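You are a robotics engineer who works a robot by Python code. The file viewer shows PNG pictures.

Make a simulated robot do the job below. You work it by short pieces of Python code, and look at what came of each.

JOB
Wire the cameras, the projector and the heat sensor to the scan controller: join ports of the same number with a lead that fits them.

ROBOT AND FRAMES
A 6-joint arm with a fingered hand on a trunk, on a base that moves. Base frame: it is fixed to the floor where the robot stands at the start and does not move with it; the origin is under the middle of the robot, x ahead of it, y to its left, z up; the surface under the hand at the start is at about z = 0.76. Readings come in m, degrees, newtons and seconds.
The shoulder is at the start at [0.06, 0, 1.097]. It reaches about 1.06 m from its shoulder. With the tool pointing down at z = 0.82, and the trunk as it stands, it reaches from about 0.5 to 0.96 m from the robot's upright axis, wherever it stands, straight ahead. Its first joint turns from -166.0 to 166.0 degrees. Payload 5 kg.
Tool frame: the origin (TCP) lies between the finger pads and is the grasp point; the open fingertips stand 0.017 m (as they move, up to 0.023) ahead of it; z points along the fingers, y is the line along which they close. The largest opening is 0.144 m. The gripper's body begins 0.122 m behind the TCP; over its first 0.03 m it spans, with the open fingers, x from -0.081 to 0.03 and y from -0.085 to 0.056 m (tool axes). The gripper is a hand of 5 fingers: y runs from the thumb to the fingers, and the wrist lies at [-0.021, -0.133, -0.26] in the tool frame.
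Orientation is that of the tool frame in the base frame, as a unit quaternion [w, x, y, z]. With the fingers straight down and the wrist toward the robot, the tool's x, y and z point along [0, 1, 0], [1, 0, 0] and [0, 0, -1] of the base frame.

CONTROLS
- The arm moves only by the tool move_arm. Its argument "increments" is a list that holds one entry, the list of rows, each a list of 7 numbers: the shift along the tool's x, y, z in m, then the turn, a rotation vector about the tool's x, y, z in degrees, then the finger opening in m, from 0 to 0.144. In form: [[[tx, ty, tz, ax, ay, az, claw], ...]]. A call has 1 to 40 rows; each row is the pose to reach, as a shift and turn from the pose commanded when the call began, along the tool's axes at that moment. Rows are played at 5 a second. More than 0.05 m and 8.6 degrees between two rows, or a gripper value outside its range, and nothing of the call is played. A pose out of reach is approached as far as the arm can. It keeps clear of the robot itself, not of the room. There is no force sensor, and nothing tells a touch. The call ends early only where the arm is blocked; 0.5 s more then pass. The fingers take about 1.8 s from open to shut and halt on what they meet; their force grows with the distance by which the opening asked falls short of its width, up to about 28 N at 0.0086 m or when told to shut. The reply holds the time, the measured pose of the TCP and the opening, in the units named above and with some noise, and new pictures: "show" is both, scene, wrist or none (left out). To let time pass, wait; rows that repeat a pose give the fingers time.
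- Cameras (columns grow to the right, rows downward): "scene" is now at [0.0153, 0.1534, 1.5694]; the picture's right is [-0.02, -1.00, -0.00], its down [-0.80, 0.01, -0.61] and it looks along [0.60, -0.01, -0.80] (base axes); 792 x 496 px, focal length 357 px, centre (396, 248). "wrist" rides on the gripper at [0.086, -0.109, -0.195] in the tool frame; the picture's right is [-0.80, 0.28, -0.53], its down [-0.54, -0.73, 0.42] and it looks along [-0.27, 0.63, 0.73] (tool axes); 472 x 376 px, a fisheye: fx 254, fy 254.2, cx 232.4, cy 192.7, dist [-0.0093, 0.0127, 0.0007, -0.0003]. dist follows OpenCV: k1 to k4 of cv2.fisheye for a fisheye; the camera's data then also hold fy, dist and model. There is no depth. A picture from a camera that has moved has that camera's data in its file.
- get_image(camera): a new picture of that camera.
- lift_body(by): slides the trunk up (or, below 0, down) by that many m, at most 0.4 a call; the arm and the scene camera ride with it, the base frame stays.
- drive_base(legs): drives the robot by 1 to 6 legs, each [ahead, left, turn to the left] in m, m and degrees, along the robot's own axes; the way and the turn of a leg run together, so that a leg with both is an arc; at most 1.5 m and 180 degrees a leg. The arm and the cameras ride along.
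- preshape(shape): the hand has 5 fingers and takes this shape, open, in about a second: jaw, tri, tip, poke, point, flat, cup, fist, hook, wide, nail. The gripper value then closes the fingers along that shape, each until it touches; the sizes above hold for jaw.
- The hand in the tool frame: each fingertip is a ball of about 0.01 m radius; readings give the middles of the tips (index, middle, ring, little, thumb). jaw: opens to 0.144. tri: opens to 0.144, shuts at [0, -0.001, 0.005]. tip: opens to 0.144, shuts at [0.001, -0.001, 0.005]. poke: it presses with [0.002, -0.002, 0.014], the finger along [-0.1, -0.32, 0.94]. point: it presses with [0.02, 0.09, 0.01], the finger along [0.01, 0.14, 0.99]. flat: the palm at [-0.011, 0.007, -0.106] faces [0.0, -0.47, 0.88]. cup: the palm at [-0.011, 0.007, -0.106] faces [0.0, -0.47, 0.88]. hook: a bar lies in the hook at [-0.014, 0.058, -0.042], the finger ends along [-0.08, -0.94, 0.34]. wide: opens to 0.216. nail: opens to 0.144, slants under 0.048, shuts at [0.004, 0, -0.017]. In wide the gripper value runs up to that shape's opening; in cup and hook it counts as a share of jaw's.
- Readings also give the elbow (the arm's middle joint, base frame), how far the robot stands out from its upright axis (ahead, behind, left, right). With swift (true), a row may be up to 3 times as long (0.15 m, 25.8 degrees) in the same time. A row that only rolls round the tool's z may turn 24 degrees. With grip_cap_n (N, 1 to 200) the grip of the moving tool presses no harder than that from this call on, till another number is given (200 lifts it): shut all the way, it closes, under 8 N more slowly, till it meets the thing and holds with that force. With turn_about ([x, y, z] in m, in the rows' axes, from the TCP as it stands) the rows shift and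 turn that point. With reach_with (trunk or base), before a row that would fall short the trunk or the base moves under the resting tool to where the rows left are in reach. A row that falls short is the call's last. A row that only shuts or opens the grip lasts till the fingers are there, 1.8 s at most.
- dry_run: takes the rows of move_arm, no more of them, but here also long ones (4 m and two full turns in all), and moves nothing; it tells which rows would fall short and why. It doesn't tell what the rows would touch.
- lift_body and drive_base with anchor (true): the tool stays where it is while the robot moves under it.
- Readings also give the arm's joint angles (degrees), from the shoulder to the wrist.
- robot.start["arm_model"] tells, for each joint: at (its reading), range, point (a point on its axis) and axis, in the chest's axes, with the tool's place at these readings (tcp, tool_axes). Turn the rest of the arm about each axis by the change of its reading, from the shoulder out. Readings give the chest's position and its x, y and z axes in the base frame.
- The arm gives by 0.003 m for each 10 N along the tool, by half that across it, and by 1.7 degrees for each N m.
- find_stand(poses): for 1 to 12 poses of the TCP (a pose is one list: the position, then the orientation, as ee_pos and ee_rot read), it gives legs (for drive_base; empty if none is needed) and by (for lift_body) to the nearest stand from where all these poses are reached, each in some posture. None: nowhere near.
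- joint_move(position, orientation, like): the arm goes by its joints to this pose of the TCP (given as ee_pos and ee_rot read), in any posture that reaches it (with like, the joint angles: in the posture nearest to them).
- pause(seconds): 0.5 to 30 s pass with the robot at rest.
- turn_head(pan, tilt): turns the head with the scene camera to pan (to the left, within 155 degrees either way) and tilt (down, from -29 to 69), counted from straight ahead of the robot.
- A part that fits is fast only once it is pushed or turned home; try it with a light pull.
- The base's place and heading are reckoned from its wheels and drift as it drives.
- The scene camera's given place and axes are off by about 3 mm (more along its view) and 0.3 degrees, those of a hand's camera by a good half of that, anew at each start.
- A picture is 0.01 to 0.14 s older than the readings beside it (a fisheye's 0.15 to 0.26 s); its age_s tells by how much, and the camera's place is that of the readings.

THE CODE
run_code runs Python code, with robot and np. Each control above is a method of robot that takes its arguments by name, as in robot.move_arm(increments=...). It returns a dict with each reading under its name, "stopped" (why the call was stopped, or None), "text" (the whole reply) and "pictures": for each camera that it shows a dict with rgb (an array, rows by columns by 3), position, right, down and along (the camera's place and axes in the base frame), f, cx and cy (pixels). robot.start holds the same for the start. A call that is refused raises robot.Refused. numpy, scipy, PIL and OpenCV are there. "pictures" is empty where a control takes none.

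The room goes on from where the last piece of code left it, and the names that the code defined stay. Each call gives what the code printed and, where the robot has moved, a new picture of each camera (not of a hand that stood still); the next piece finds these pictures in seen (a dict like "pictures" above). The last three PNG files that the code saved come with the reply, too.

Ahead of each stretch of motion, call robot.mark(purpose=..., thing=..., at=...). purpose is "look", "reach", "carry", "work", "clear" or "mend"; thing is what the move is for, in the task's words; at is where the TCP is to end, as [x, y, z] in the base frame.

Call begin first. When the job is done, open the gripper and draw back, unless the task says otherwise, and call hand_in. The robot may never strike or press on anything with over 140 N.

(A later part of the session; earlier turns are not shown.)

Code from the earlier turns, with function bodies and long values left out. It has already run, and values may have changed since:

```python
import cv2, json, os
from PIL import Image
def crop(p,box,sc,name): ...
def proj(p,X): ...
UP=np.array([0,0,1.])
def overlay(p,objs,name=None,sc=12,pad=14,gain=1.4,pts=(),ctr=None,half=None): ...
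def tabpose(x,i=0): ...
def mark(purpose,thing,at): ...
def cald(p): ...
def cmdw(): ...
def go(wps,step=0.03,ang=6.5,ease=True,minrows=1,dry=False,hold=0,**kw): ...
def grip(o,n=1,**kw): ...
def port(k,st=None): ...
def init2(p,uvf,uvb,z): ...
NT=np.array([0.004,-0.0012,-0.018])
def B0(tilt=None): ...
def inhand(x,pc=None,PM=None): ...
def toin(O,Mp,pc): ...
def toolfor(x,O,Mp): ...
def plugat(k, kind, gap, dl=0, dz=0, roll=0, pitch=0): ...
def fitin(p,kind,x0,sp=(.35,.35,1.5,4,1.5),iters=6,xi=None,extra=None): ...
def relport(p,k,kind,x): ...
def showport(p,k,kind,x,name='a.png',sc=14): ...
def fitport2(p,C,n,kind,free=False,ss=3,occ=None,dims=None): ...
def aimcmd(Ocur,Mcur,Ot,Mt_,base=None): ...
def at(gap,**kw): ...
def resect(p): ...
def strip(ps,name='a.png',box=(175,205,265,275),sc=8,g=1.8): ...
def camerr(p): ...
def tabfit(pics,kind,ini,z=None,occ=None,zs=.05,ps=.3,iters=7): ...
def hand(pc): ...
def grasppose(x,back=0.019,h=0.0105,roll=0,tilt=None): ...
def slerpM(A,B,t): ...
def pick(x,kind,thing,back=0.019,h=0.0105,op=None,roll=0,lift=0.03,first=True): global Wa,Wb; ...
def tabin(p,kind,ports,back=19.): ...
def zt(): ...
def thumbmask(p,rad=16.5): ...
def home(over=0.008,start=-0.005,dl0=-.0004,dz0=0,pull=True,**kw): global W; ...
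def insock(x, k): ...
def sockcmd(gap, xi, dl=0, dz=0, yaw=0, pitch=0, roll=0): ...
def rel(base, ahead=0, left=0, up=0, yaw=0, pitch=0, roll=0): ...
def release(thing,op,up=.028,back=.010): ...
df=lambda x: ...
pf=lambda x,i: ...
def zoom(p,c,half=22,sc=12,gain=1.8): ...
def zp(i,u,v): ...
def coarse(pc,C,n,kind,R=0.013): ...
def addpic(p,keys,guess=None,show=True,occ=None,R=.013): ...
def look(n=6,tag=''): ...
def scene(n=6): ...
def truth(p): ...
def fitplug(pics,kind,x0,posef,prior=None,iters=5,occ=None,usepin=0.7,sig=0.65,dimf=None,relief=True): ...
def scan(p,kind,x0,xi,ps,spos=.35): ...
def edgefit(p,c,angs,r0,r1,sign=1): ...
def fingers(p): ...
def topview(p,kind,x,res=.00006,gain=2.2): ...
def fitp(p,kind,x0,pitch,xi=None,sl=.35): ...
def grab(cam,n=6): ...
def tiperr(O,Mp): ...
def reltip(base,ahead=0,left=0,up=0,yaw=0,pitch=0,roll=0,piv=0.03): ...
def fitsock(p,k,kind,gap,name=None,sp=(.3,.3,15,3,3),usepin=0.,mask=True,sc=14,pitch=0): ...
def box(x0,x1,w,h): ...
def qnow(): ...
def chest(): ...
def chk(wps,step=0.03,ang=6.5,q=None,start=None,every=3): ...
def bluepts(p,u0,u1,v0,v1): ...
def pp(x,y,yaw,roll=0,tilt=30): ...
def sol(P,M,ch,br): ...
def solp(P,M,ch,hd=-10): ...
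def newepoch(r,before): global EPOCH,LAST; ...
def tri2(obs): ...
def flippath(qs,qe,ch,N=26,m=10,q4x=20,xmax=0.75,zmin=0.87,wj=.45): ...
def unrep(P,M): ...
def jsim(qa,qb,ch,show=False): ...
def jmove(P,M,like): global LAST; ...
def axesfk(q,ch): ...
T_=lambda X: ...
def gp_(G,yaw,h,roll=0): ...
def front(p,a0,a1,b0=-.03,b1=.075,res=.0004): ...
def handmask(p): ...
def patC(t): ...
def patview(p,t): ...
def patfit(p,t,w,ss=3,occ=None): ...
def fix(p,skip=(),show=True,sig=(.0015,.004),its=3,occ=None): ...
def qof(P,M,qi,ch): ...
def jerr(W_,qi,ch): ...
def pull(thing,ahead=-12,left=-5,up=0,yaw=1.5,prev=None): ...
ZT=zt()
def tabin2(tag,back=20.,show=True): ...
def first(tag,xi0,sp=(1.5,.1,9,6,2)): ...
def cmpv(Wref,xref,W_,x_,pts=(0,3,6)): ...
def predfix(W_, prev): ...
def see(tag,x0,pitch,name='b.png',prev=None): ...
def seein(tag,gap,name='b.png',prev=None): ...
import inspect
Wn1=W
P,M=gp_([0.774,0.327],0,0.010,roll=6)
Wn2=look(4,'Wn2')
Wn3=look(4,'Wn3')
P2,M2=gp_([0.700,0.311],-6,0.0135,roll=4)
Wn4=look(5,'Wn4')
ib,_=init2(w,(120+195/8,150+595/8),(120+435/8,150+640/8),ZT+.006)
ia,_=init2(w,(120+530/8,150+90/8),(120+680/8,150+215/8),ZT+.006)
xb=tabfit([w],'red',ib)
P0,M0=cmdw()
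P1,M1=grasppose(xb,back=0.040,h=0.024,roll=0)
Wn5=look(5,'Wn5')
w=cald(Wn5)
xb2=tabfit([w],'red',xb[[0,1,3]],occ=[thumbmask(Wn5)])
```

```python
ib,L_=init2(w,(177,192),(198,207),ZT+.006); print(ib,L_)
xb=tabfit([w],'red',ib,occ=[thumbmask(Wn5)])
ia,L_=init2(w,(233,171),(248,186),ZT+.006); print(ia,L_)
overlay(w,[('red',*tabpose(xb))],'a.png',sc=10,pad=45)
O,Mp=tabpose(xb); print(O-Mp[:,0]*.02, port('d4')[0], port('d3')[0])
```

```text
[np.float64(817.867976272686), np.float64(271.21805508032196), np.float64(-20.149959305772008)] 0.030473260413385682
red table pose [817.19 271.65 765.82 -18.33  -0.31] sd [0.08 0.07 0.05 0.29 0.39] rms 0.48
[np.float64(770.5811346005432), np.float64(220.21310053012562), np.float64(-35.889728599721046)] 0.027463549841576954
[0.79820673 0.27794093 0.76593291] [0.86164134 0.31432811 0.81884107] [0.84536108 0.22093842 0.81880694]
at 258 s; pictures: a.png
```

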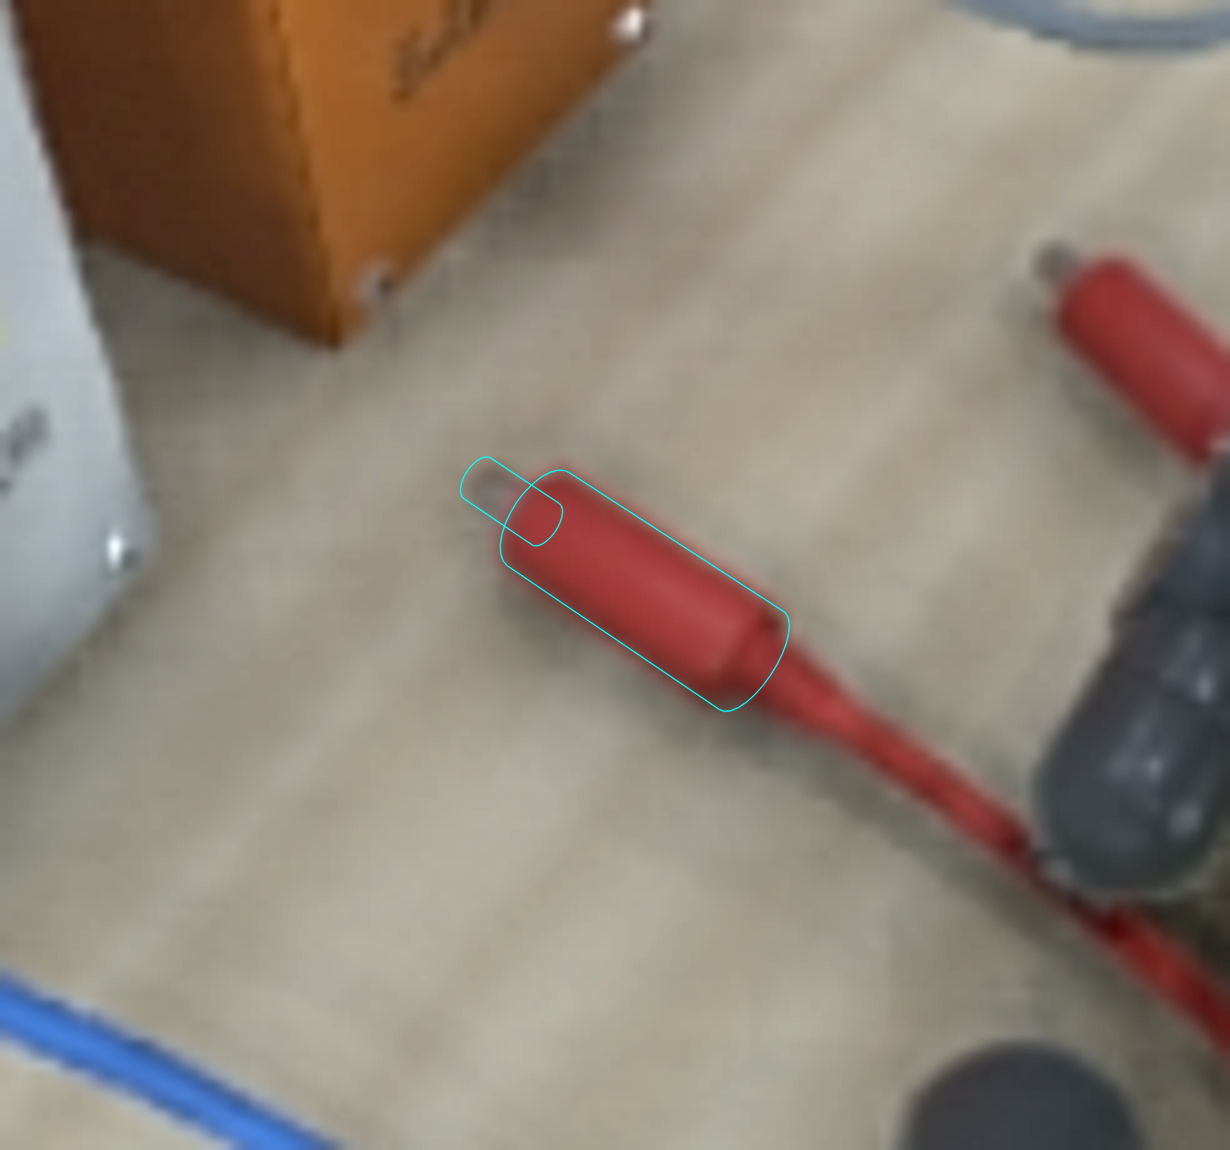

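```python
P1,M1=grasppose(xb,back=0.027,h=0.025)
Pm,Mm=gp_([0.762,0.298],-8,0.028)
mark('reach','red plug (2)',grasppose(xb,0.020)[0])
go([(Pm,Mm,0.019),(P1,M1,0.019)],step=0.02)
Wn6=look(5,'Wn6'); Wn6['dp']=np.zeros(6); fix(Wn6); dT=truth(Wn6); w=cald(Wn6)
xb2=tabfit([w],'red',xb[[0,1,3]],occ=[thumbmask(Wn6)])
overlay(w,[('red',*tabpose(xb2))],'a.png',sc=12,pad=25)
```

```text
t 260.5 stopped None pos [0.7997, 0.2844, 0.7666] open 0.0183 tips [0.0041, 0.0201, -0.0157] [0.0027, -0.0205, -0.0176] q [-8.0, 21.4, 0.0, 105.6, -75.1, 71.2, 138.6] trunk [-0.291, 0.299]
  meas-cmd mm [-0.2  0.2 -0.6] deg [-0.    0.18  0.26]
fix Wn6 10 dp [0.99 1.06 0.33] [0.06 0.13 0.02] pinch sd [0.05 0.05 0.07] px rms 0.02 []
true-cmd (ahead,left,up) [-0.08  0.25  0.01] rot [-0.14  0.19  0.17]
red table pose [817.43 271.41 765.82 -17.44  -0.06] sd [0.06 0.07 0.05 0.33 0.3 ] rms 0.35
at 261 s; pictures: scene, wrist, a.png
```

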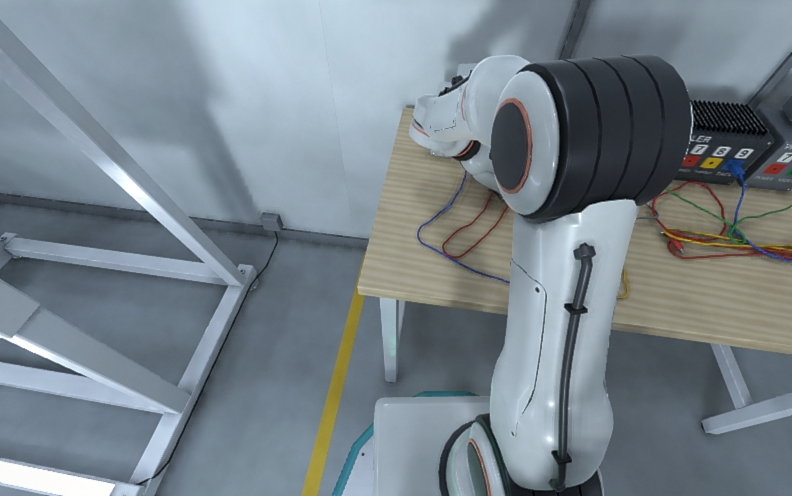

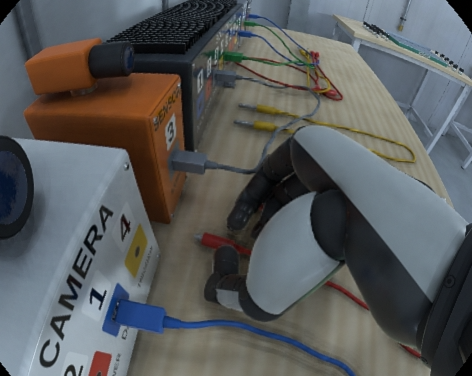

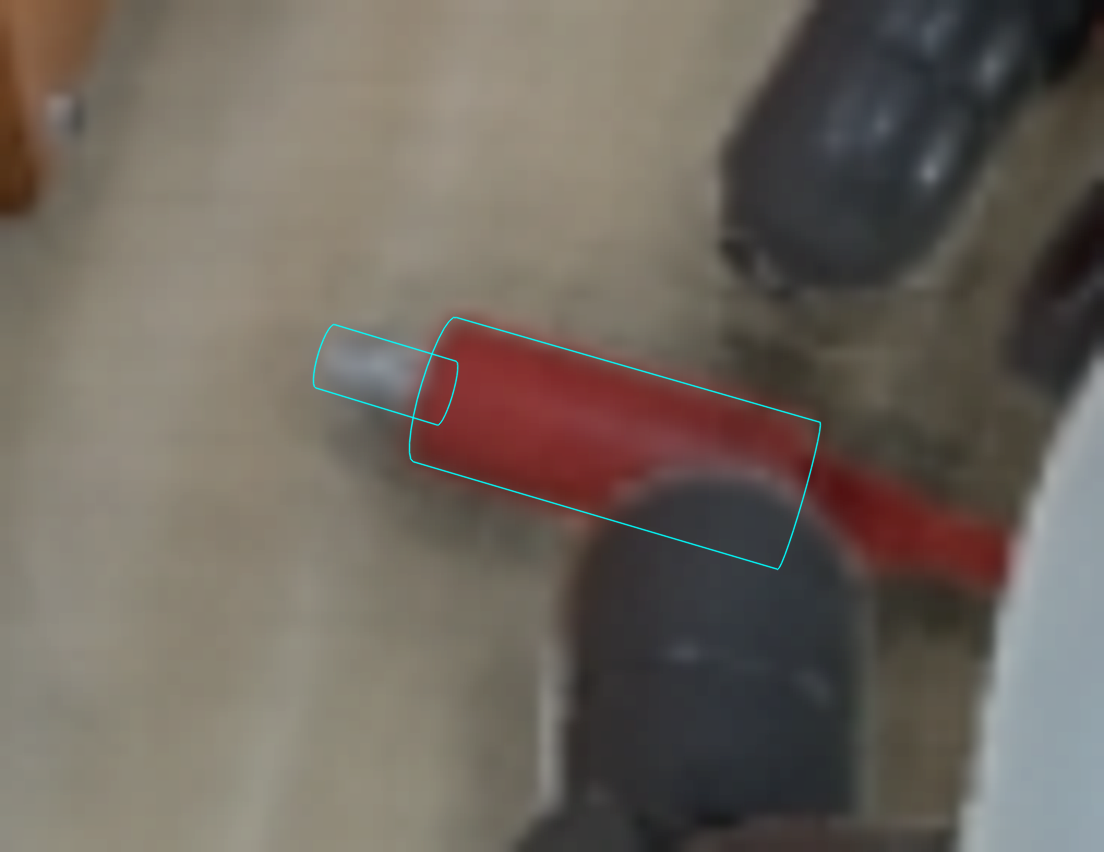

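```python
xg=xb2.copy(); xg[3]=-18.0
P1,M1=grasppose(xg,back=0.020,h=0.0105); P1=P1-np.array([0,.0002,0])
go([(P1,M1,0.018)],step=0.008)
grip(0.0,grip_cap_n=13)
k='d2'; kind='red'; n=port(k)[1]; lft=np.cross(UP,n)
Wn7,xi0=tabin2('Wn7')
```

```text
t 261.8 stopped None pos [0.8076, 0.2819, 0.7559] open 0.0187 tips [0.0041, 0.0201, -0.0157] [0.0027, -0.0205, -0.0176] q [-7.6, 23.3, 0.0, 104.9, -75.5, 70.0, 140.0] trunk [-0.291, 0.299]
  meas-cmd mm [0.9 0.4 3.2] deg [-0.14  0.2   0.01]
t 262.6 stopped None pos [0.8068, 0.2821, 0.7544] open 0.0087 tips [0.0041, 0.0137, -0.0158] [0.004, -0.0157, -0.0183] q [-7.5, 23.3, 0.0, 105.0, -75.4, 69.9, 140.0] trunk [-0.291, 0.299]
  meas-cmd mm [0.1 0.6 1.7] deg [-0.12 -0.02 -0.2 ]
true-cmd (ahead,left,up) [-0.39  0.57  1.87] rot [-0.08 -0.01 -0.14]
red table pose [817.53 271.27 765.82 -17.6    0.03] sd [0.06 0.07 0.05 0.29 0.29] rms 0.37
in hand (table) [20.54 -0.56 -6.38  0.54  0.01  0.07]
du -7.33
at 263 s; pictures: scene, wrist, b.png
```

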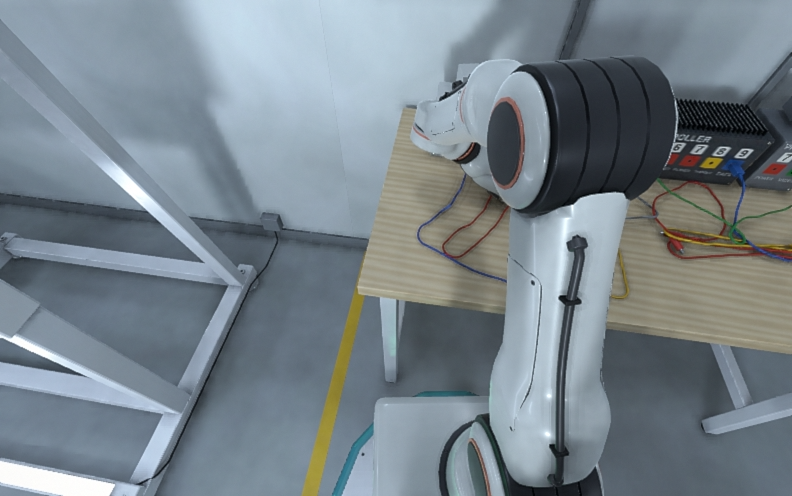

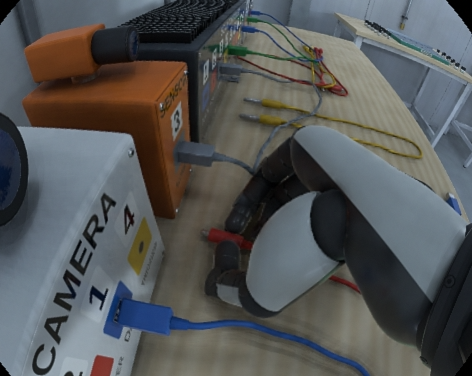

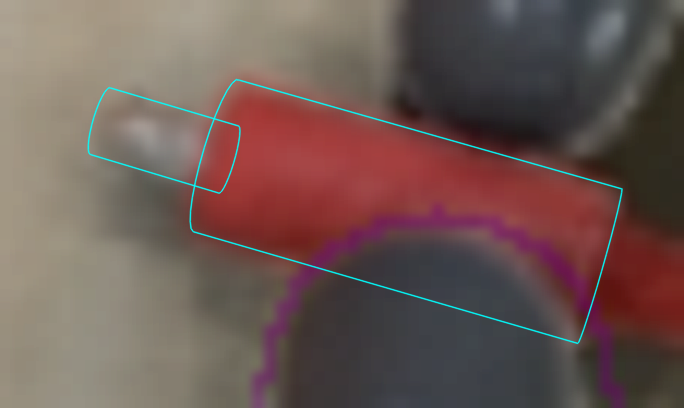

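```python
xi=xi0.copy(); xi[2]=-6.8; xi[4]=0.5
RL=-14
Pt,Mt=toolfor(xi,*plugat(k,kind,0.014,roll=RL))
P0,M0=cmdw()
def pin_(P,M): return P+M@NT
print(pin_(Pt,Mt),port(k))
wA=gp_([0.795,0.279],-18,0.030); wB=gp_([0.790,0.290],-15,0.078,roll=-2); wC=gp_([0.805,0.345],-12,0.100,roll=-7); wD=gp_([0.824,0.400],-10.4,0.088,roll=-12)
wps=[(*wA,0.,0.010),(*wB,0.),(*wC,0.),(*wD,0.),(Pt,Mt,0.)]
q=chk(wps,step=0.022,every=1)
```

```text
[0.83430117 0.4124876  0.82530012] (array([0.87704867, 0.40281298, 0.81884107]), array([ 0.98517666, -0.17154282,  0.        ]))
0 [0.803 0.275 0.755] [ -7.  23.   0. 105. -75.  70. 140.] 
1 [0.801 0.275 0.764] [ -7.  22.   0. 105. -75.  70. 139.] 
2 [0.799 0.277 0.778] [ -8.  21.   0. 105. -75.  71. 137.] 
3 [0.796 0.28  0.8  ] [ -8.  18.   0. 105. -75.  73. 134.] 
4 [0.795 0.287 0.82 ] [ -9.  17.   0. 105. -76.  75. 131.] 
5 [0.797 0.3   0.831] [-11.  17.   0. 104. -78.  78. 129.] 
6 [0.804 0.321 0.839] [-14.  18.   0. 102. -79.  81. 128.] 
7 [0.81  0.342 0.843] [-16.  20.   0.  99. -81.  84. 127.] 
8 [0.816 0.363 0.841] [-18.  22.   0.  97. -83.  87. 126.] 
9 [0.823 0.383 0.836] [-21.  25.   0.  95. -85.  90. 126.] 
10 [0.831 0.397 0.828] [-22.  27.   0.  92. -86.  92. 125.] 
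11 [0.836 0.404 0.815] [-23.  30.   0.  91. -87.  93. 126.] 
12 [0.839 0.406 0.808] [-23.  31.   0.  90. -88.  94. 126.] 
rows 13 max joint step 3.5
at 263 s; pictures: none, as the robot has not moved
```

```python
mark('carry','red plug to camera port 2',toolfor(xi,*plugat(k,kind,-0.009,roll=RL))[0])
go(wps,step=0.022)
Wo1,x1=first('Wo1',xi,sp=(1.5,.3,9,6,2))
```

```text
t 266.1 stopped None pos [0.8446, 0.4135, 0.8095] open 0.0052 tips [0.005, 0.0117, -0.0159] [0.0035, -0.0155, -0.0174] q [-23.2, 31.3, 0.0, 89.9, -87.8, 93.6, 126.2] trunk [-0.291, 0.299]
  meas-cmd mm [2.4 0.4 1. ] deg [ 0.07 -0.11  0.2 ]
fix Wo1 7 dp [ 0.26  0.72 -1.87] [0.09 0.07 0.05] pinch sd [0.22 0.57 0.42] px rms 0.11 [('Pd2', [0.5, -1.2], np.float64(0.74)), ('Ld4', [-0.6, 0.7], np.float64(0.7)), ('Pd4', [1.5, -0.7], np.float64(0.42))]
true-cmd (ahead,left,up) [0.34 3.07 1.48] rot [-0.02 -0.1   0.05]
in hand [20.28  1.21 -6.85  1.75 -0.39 -0.14] rms 0.58
tip: ahead -13.90 left 5.30 up 0.45  ypr [  1.01  -1.06 -14.23]
[array([227.38, 252.16]), array([231.81, 227.82])]
at 266 s; pictures: scene, wrist, b.png
```

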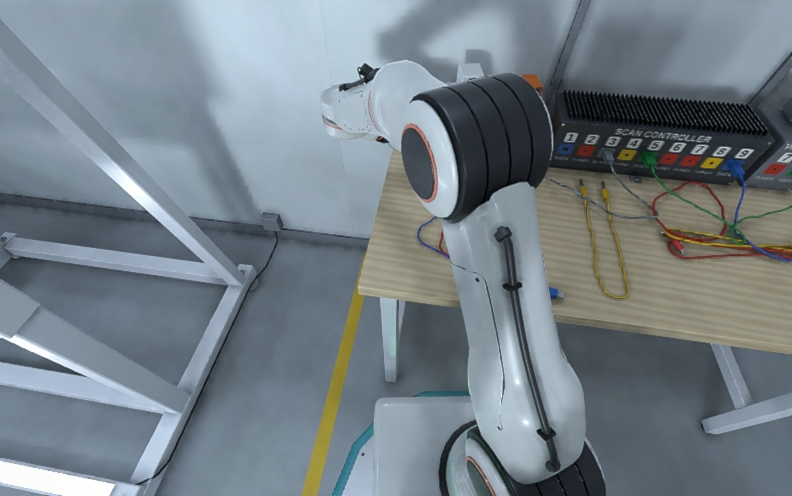

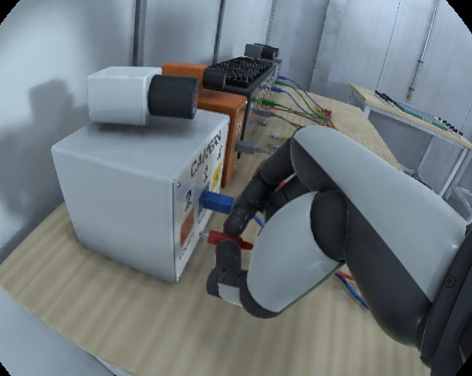

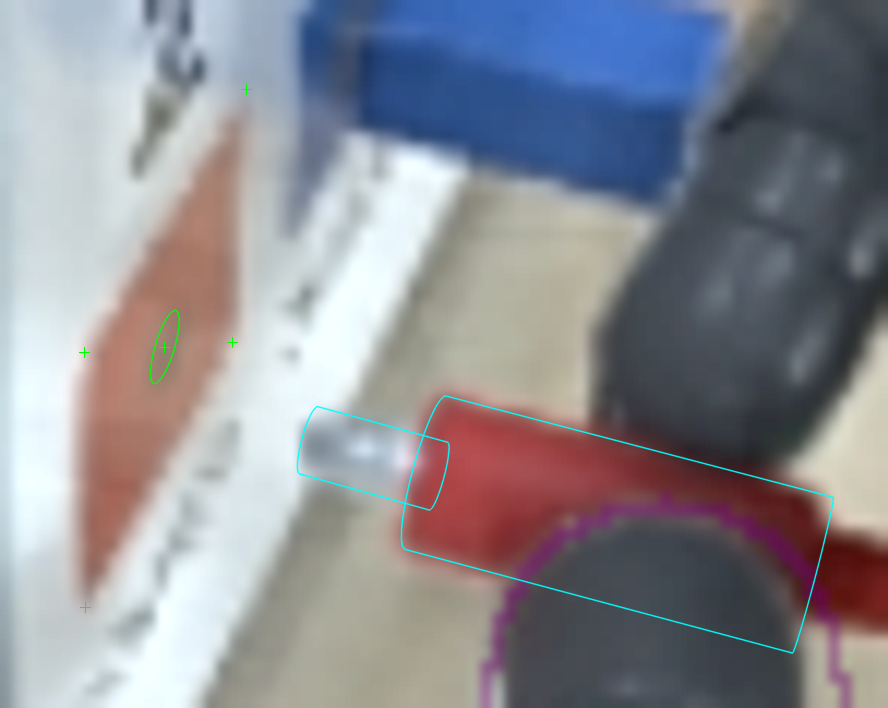

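```python
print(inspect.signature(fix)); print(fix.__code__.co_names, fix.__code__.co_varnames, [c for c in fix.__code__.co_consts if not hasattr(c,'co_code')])
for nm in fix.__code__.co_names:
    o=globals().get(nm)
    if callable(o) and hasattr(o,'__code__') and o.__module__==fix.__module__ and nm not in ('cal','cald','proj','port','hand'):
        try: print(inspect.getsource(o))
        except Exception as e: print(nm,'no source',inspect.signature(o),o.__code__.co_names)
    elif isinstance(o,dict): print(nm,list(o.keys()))
crop(Wo1,(40,30,330,300),5,'a.png')
x_=fitp(Wo1,kind,np.array([20.3,.2,-8,1.7,0,0]),0.,sl=3)
```

```text
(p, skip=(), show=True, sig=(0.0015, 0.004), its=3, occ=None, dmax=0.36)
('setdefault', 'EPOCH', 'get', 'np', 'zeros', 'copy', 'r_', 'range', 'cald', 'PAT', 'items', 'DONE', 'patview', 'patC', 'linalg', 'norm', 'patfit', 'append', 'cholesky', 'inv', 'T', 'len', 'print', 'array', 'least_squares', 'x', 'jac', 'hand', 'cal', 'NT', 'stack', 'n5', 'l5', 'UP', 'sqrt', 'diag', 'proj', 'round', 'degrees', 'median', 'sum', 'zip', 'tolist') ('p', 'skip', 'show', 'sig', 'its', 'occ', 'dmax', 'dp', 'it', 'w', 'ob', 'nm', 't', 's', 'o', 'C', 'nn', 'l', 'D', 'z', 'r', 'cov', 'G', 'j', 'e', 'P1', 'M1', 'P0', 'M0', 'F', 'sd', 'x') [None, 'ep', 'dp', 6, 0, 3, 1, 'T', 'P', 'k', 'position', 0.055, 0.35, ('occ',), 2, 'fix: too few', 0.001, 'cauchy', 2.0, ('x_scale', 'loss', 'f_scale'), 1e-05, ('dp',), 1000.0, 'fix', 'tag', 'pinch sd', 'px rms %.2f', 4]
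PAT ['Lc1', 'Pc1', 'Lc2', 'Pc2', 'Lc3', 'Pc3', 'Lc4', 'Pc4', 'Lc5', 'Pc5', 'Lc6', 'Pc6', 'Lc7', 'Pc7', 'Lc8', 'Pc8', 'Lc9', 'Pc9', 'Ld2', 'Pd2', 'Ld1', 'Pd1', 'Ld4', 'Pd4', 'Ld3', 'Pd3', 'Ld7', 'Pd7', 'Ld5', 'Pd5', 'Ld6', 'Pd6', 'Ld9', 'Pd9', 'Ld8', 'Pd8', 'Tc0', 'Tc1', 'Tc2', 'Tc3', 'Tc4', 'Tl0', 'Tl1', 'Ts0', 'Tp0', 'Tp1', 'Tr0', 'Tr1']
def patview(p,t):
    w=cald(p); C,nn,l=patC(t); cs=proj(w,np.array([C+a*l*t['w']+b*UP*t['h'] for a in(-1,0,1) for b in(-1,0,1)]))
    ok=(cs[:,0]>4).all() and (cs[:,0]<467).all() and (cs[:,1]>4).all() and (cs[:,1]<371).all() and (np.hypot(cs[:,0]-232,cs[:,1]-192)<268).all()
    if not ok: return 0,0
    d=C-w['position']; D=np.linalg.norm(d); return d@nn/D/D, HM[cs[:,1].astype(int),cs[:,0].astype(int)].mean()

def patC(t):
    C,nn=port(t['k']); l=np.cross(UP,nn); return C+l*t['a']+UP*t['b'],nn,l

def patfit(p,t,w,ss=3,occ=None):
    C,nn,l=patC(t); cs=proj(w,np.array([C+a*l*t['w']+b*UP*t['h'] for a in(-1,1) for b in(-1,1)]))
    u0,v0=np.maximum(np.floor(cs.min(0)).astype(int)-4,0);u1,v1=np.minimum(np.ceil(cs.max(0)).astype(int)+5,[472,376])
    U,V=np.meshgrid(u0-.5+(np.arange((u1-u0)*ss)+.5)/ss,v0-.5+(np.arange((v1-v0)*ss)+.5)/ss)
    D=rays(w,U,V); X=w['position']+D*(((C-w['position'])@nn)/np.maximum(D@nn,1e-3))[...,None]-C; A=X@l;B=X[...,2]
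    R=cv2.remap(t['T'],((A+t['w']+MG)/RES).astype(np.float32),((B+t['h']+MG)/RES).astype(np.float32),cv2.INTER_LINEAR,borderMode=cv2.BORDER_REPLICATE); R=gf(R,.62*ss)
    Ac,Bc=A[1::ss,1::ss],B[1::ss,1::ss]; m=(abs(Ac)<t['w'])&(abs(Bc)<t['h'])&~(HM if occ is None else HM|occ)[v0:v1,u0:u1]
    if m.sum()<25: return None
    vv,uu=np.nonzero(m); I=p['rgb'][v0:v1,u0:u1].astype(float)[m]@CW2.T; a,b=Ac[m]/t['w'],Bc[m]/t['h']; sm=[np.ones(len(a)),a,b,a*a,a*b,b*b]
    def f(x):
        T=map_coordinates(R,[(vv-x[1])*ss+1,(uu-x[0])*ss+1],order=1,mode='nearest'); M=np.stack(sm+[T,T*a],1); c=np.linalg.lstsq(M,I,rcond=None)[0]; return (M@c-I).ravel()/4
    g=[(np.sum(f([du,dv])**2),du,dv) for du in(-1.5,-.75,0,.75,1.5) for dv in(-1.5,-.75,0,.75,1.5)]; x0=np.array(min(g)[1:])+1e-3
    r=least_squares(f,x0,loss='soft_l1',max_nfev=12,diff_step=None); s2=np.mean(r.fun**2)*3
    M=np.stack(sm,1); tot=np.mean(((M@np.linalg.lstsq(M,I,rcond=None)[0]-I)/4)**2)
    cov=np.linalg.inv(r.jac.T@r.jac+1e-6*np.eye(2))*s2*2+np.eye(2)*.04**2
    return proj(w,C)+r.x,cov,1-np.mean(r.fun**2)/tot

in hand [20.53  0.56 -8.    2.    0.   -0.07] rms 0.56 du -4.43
at 266 s; pictures: a.png
```

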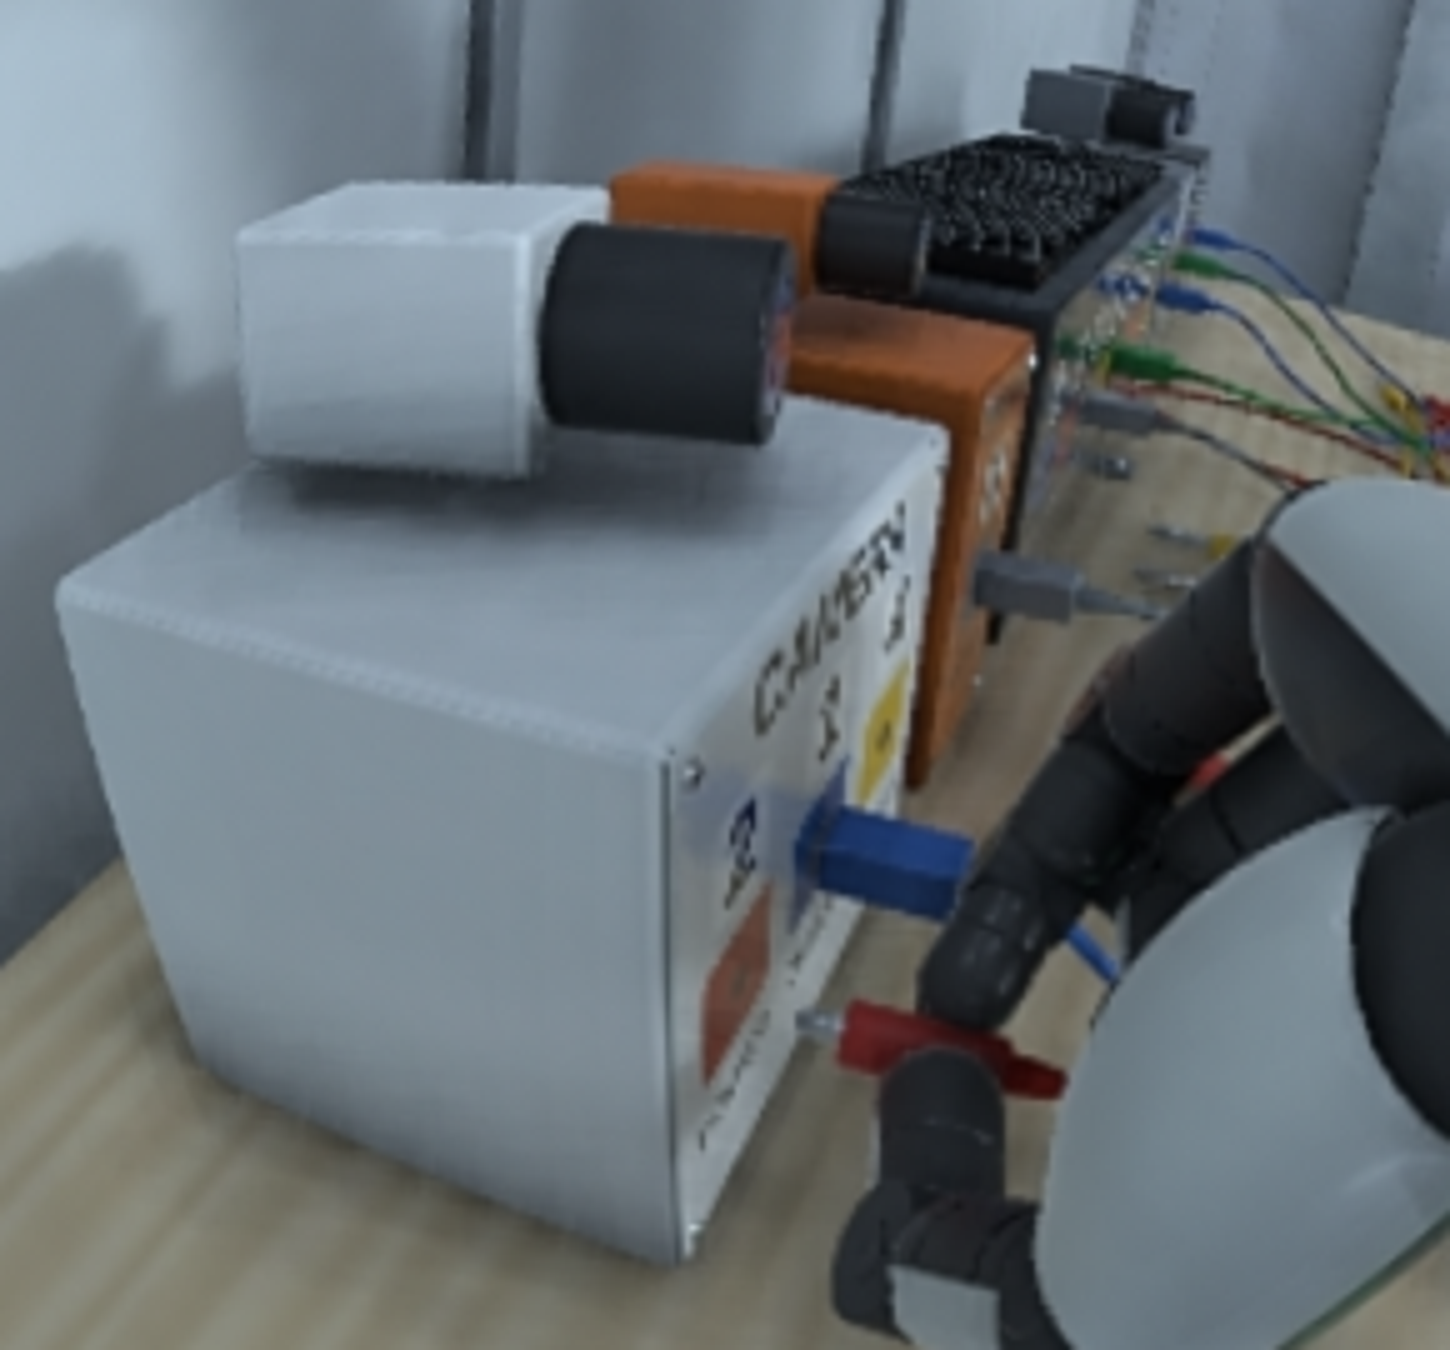

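```python
xr=np.array([20.5,.4,-8.3,2,0,0])
xs=cmpv(Wn7,xi0,Wo1,xr,pts=(-3,0,3))
for pt in (-6,-3,0,3,6):
    x_=fitp(Wo1,kind,xr,pt,sl=3); relport(Wo1,k,kind,x_)
print(fitin(Wn7,kind,xi0,sp=(1.5,.1,9,30,2),iters=10)); print(fitin(Wo1,kind,xr,sp=(1.5,.1,9,30,2),iters=10))
```

```text
in hand [20.56  0.4  -8.3   0.32 -2.99 -0.12] rms 0.57 du -4.43
in hand [20.59  0.39 -8.3   2.03 -0.   -0.09] rms 0.56 du -4.43
in hand [20.7   0.39 -8.3   3.7   3.   -0.1 ] rms 0.56 du -4.43
in hand [20.63  0.41 -8.3  -1.37 -5.99 -0.12] rms 0.60 du -4.43
tip: ahead -13.76 left 1.89 up -3.20  ypr [ -3.38  -5.73 -14.29]
in hand [20.56  0.4  -8.3   0.32 -2.99 -0.12] rms 0.57 du -4.43
tip: ahead -13.68 left 3.11 up -1.90  ypr [ -1.01  -3.23 -14.23]
in hand [20.59  0.39 -8.3   2.03 -0.   -0.09] rms 0.56 du -4.43
tip: ahead -13.61 left 4.34 up -0.60  ypr [  1.37  -0.75 -14.17]
in hand [20.7   0.39 -8.3   3.7   3.   -0.1 ] rms 0.56 du -4.43
tip: ahead -13.56 left 5.57 up 0.71  ypr [  3.72   1.75 -14.15]
in hand [20.91  0.39 -8.3   5.33  5.99 -0.05] rms 0.58 du -4.43
tip: ahead -13.53 left 6.79 up 2.03  ypr [  6.03   4.27 -14.09]
in hand [20.53 -0.56 -6.38  0.43 -0.19  0.03] rms 0.37
[20.53380114 -0.56259057 -6.38179316  0.42614204 -0.19032124  0.02535864]
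in hand [20.59  0.39 -8.3   2.   -0.04 -0.22] rms 0.56
[20.58797774  0.3873795  -8.30103439  2.00300869 -0.0366679  -0.22137845]
at 266 s; pictures: a.png, c.png
```

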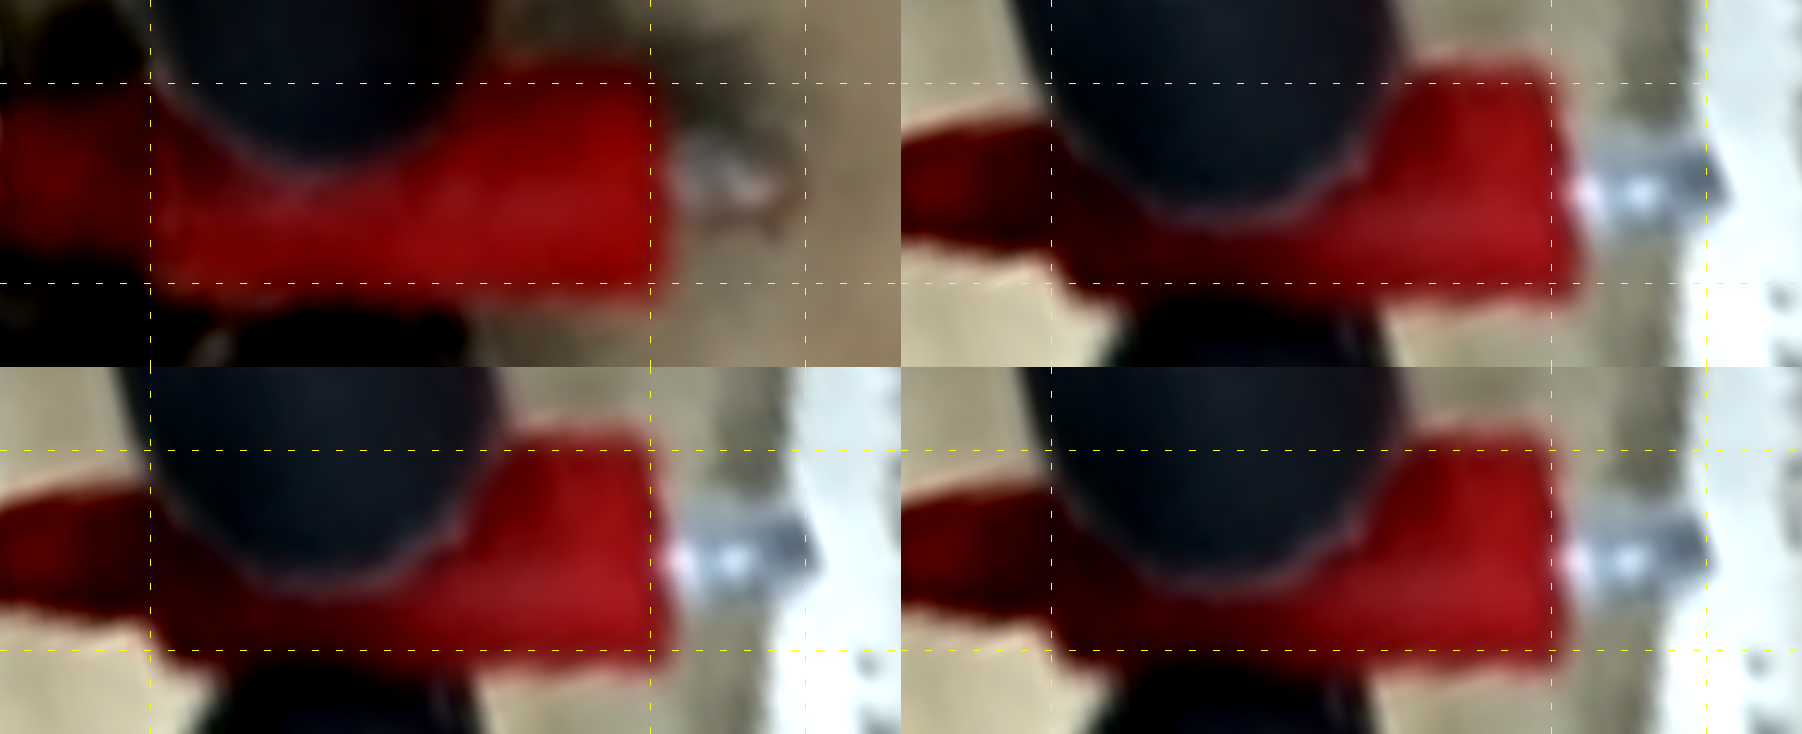

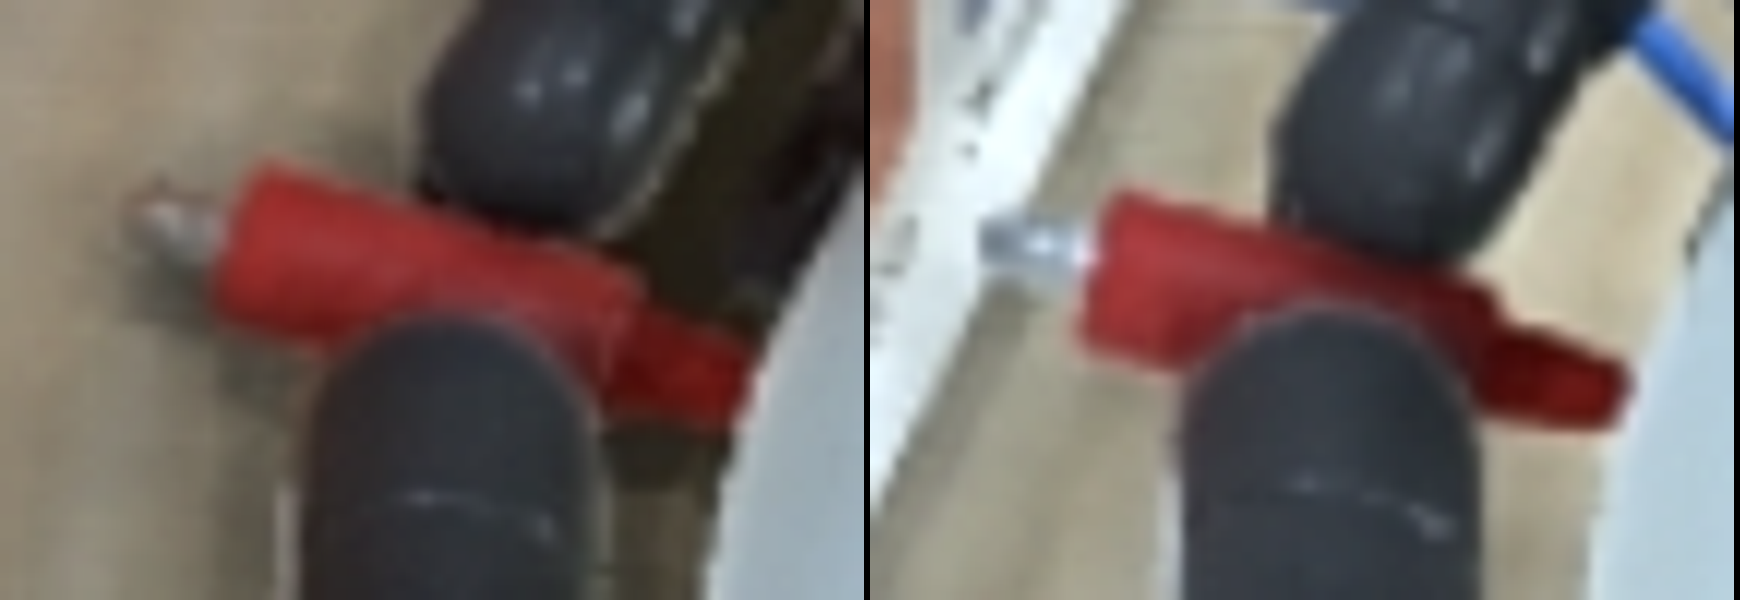

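```python
def rayview(p,x,res=.00005,kd=None):
    # picture laid on the plane through the plug's axis that faces the camera
    w=cald(p); O,M=inhand(x,w); a=M[:,0]; d=w['position']-O; d-=a*(d@a); d/=np.linalg.norm(d); b=np.cross(d,a)
    A,B=np.meshgrid(np.arange(-.040,.014,res),np.arange(.010,-.010,-res)); X=O+A[...,None]*a+B[...,None]*b
    uv=proj(w,X).astype(np.float32); return cv2.remap(w['rgb'].astype(np.float32),uv[...,0],uv[...,1],cv2.INTER_LANCZOS4)
def lum(im,g=.7):
    y=im@np.array([.299,.587,.114]); y=np.clip((y-25)/(150-25),0,1)**g*255; return np.repeat(y[...,None],3,2).astype(np.uint8)
x1=fitp(Wo1,kind,xr,0.,sl=3)
Wo1b=look(16,'Wo1b'); Wo1b['dp']=Wo1['dp'].copy()
print(Wo1b['position']-Wo1['position'])
ims=[lum(rayview(Wn7,xi0)),lum(rayview(Wo1b,x1))]
for im in ims:
    for xx in (-30,0,9.3):
        c=int((xx*1e-3+.04)/.00005)
        for r0 in range(0,400,24): cv2.line(im,(c,r0),(c,r0+4),(255,255,0),1)
Image.fromarray(np.vstack(ims)).save('a.png')
```

```text
in hand [20.59  0.39 -8.3   2.03 -0.   -0.09] rms 0.56 du -4.43
[0. 0. 0.]
at 266 s; pictures: a.png
```

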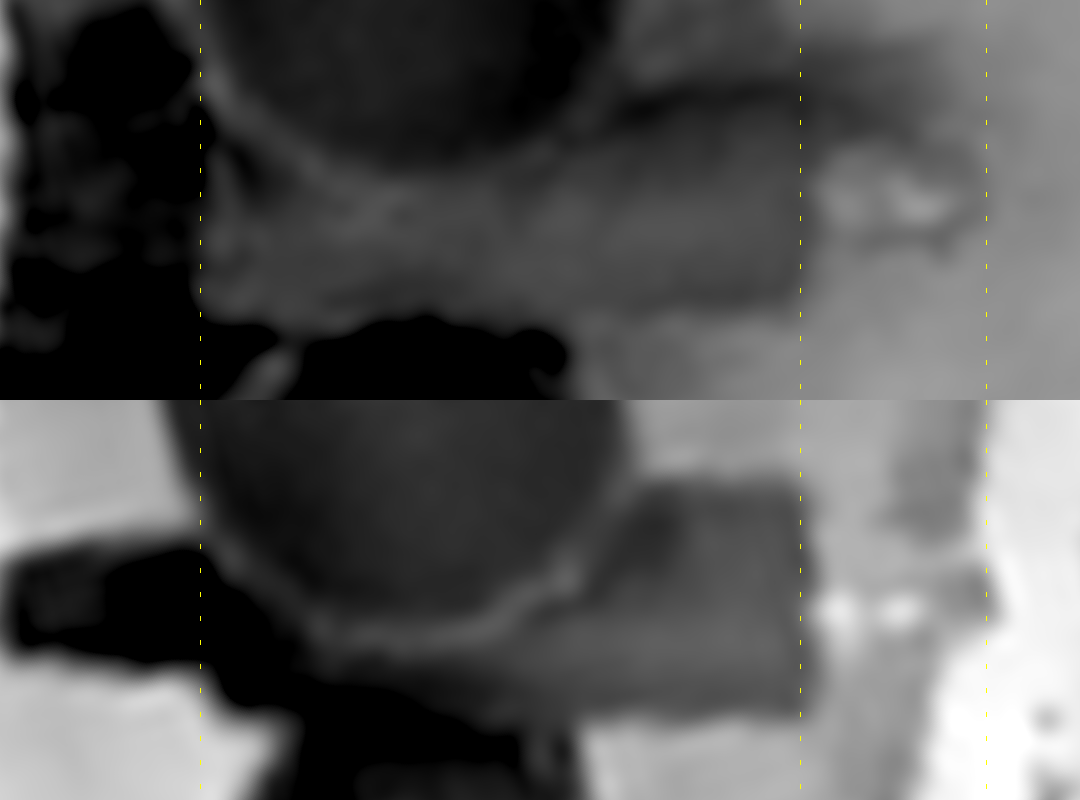

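```python
x1=fitp(Wo1,kind,xr,0.3,sl=3); O,Mp=relport(Wo1,k,kind,x1); REF=(O,Mp,cmdw())
P,M=at(0.003,roll=RL); go([(P,M,0.)],step=0.005,hold=1)
W_=look(6,'Wo2'); Wo2=W_; W_['dp']=np.zeros(6); fix(W_); truth(W_)
x2=fitp(W_,kind,x1,0.3,sl=3); O,Mp=relport(W_,k,kind,x2); showport(W_,k,kind,x2,'b.png',sc=14)
```

```text
in hand [20.6   0.39 -8.3   2.17  0.3  -0.07] rms 0.56 du -4.43
tip: ahead -13.60 left 4.45 up -0.47  ypr [  1.58  -0.49 -14.15]
t 267.4 stopped None pos [0.8524, 0.4078, 0.8085] open 0.0052 tips [0.005, 0.0117, -0.0159] [0.0035, -0.0155, -0.0174] q [-22.5, 33.2, 0.0, 87.1, -88.1, 95.2, 125.4] trunk [-0.291, 0.299]
  meas-cmd mm [ 0.5  0.2 -0.2] deg [-0.14  0.16 -0.01]
fix Wo2 7 dp [ 1.34  0.16 -1.26] [-0.3  -0.14 -0.19] pinch sd [0.09 0.25 0.23] px rms 0.08 [('Ld1', [0.1, -0.6], np.float64(0.71)), ('Pd4', [1.4, -0.6], np.float64(0.46))]
true-cmd (ahead,left,up) [-0.83  1.92  0.36] rot [0.18 0.2  0.18]
in hand [20.87  0.39 -8.3   2.11  0.31 -0.15] rms 0.73 du -4.46
tip: ahead -4.00 left -1.06 up -1.28  ypr [  0.07  -0.28 -13.87]
at 267 s; pictures: scene, wrist, b.png
```

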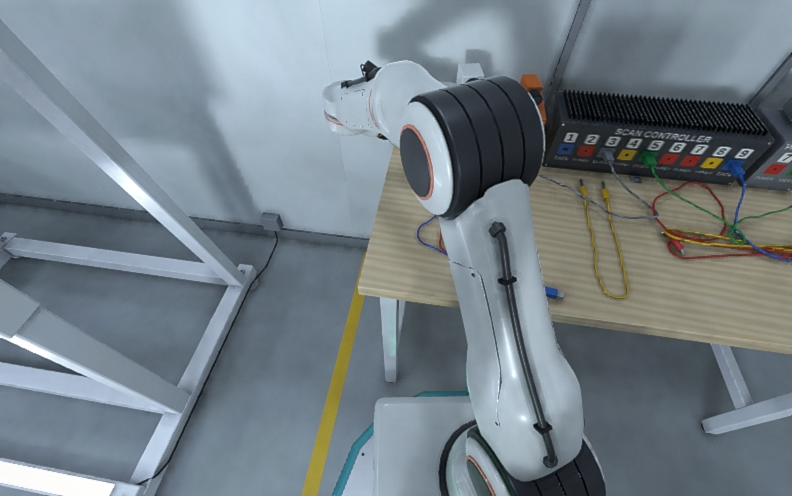

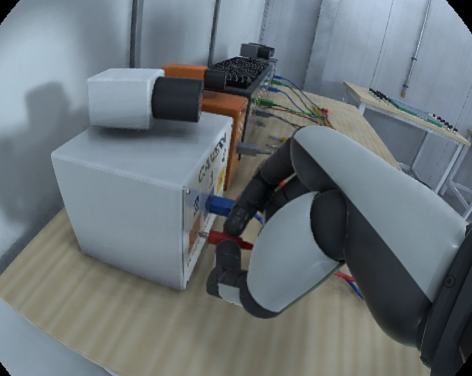

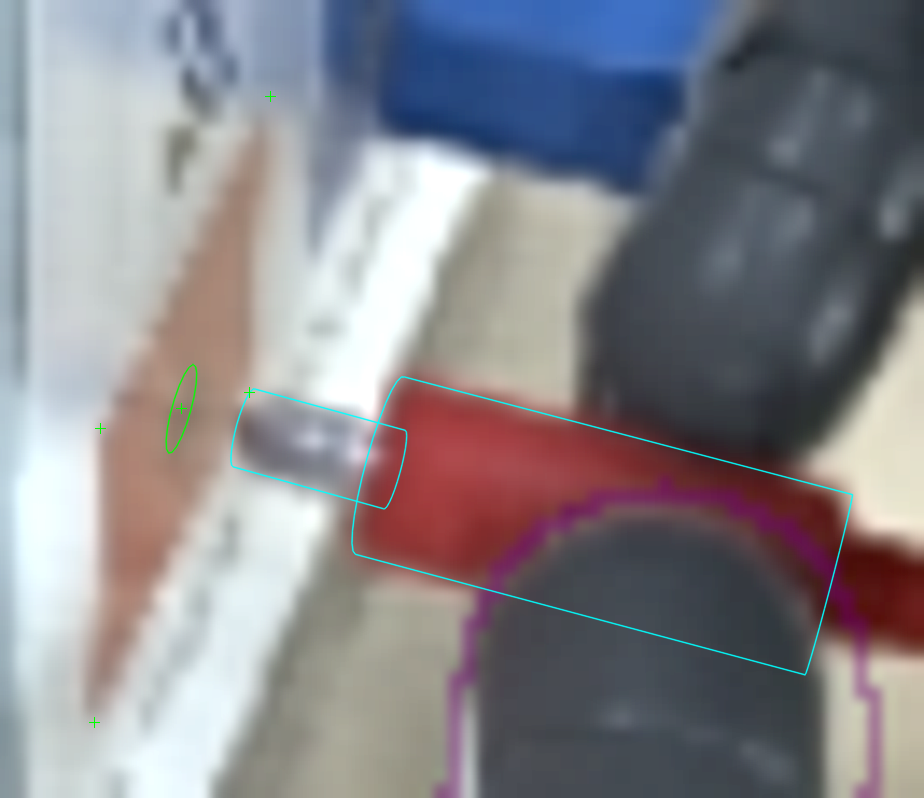

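```python
REF=(O,Mp,cmdw())
P,M=at(0.001,dl=-.0001,dz=-.0001,roll=RL); go([(P,M,0.)],step=0.005,hold=1)
W_=look(6,'Wo3'); Wo3=W_; W_['dp']=np.zeros(6); fix(W_); truth(W_)
x3=fitp(W_,kind,x1,0.3,sl=3); O,Mp=relport(W_,k,kind,x3); showport(W_,k,kind,x3,'b.png',sc=14)
```

```text
t 267.9 stopped None pos [0.8547, 0.4081, 0.8096] open 0.0052 tips [0.005, 0.0117, -0.0159] [0.0035, -0.0155, -0.0174] q [-22.5, 33.5, 0.0, 86.6, -88.3, 95.3, 125.6] trunk [-0.291, 0.299]
  meas-cmd mm [-0.3  0.1 -0.2] deg [-0.04 -0.08  0.11]
fix Wo3 8 dp [ 2.51  0.41 -1.01] [-0.11  0.02 -0.24] pinch sd [0.17 0.57 0.4 ] px rms 0.26 [('Ld1', [-0.1, 0.4], np.float64(0.72)), ('Pd4', [1.4, -1.0], np.float64(0.43)), ('Tl0', [0.7, -0.8], np.float64(0.44))]
true-cmd (ahead,left,up) [-1.5   0.76  0.04] rot [0.03 0.14 0.14]
in hand [20.6   0.38 -8.3   2.04  0.3  -0.23] rms 0.64 du -4.42
tip: ahead -1.95 left -1.36 up -0.37  ypr [ -0.1    0.07 -14.23]
at 268 s; pictures: scene, wrist, b.png
```

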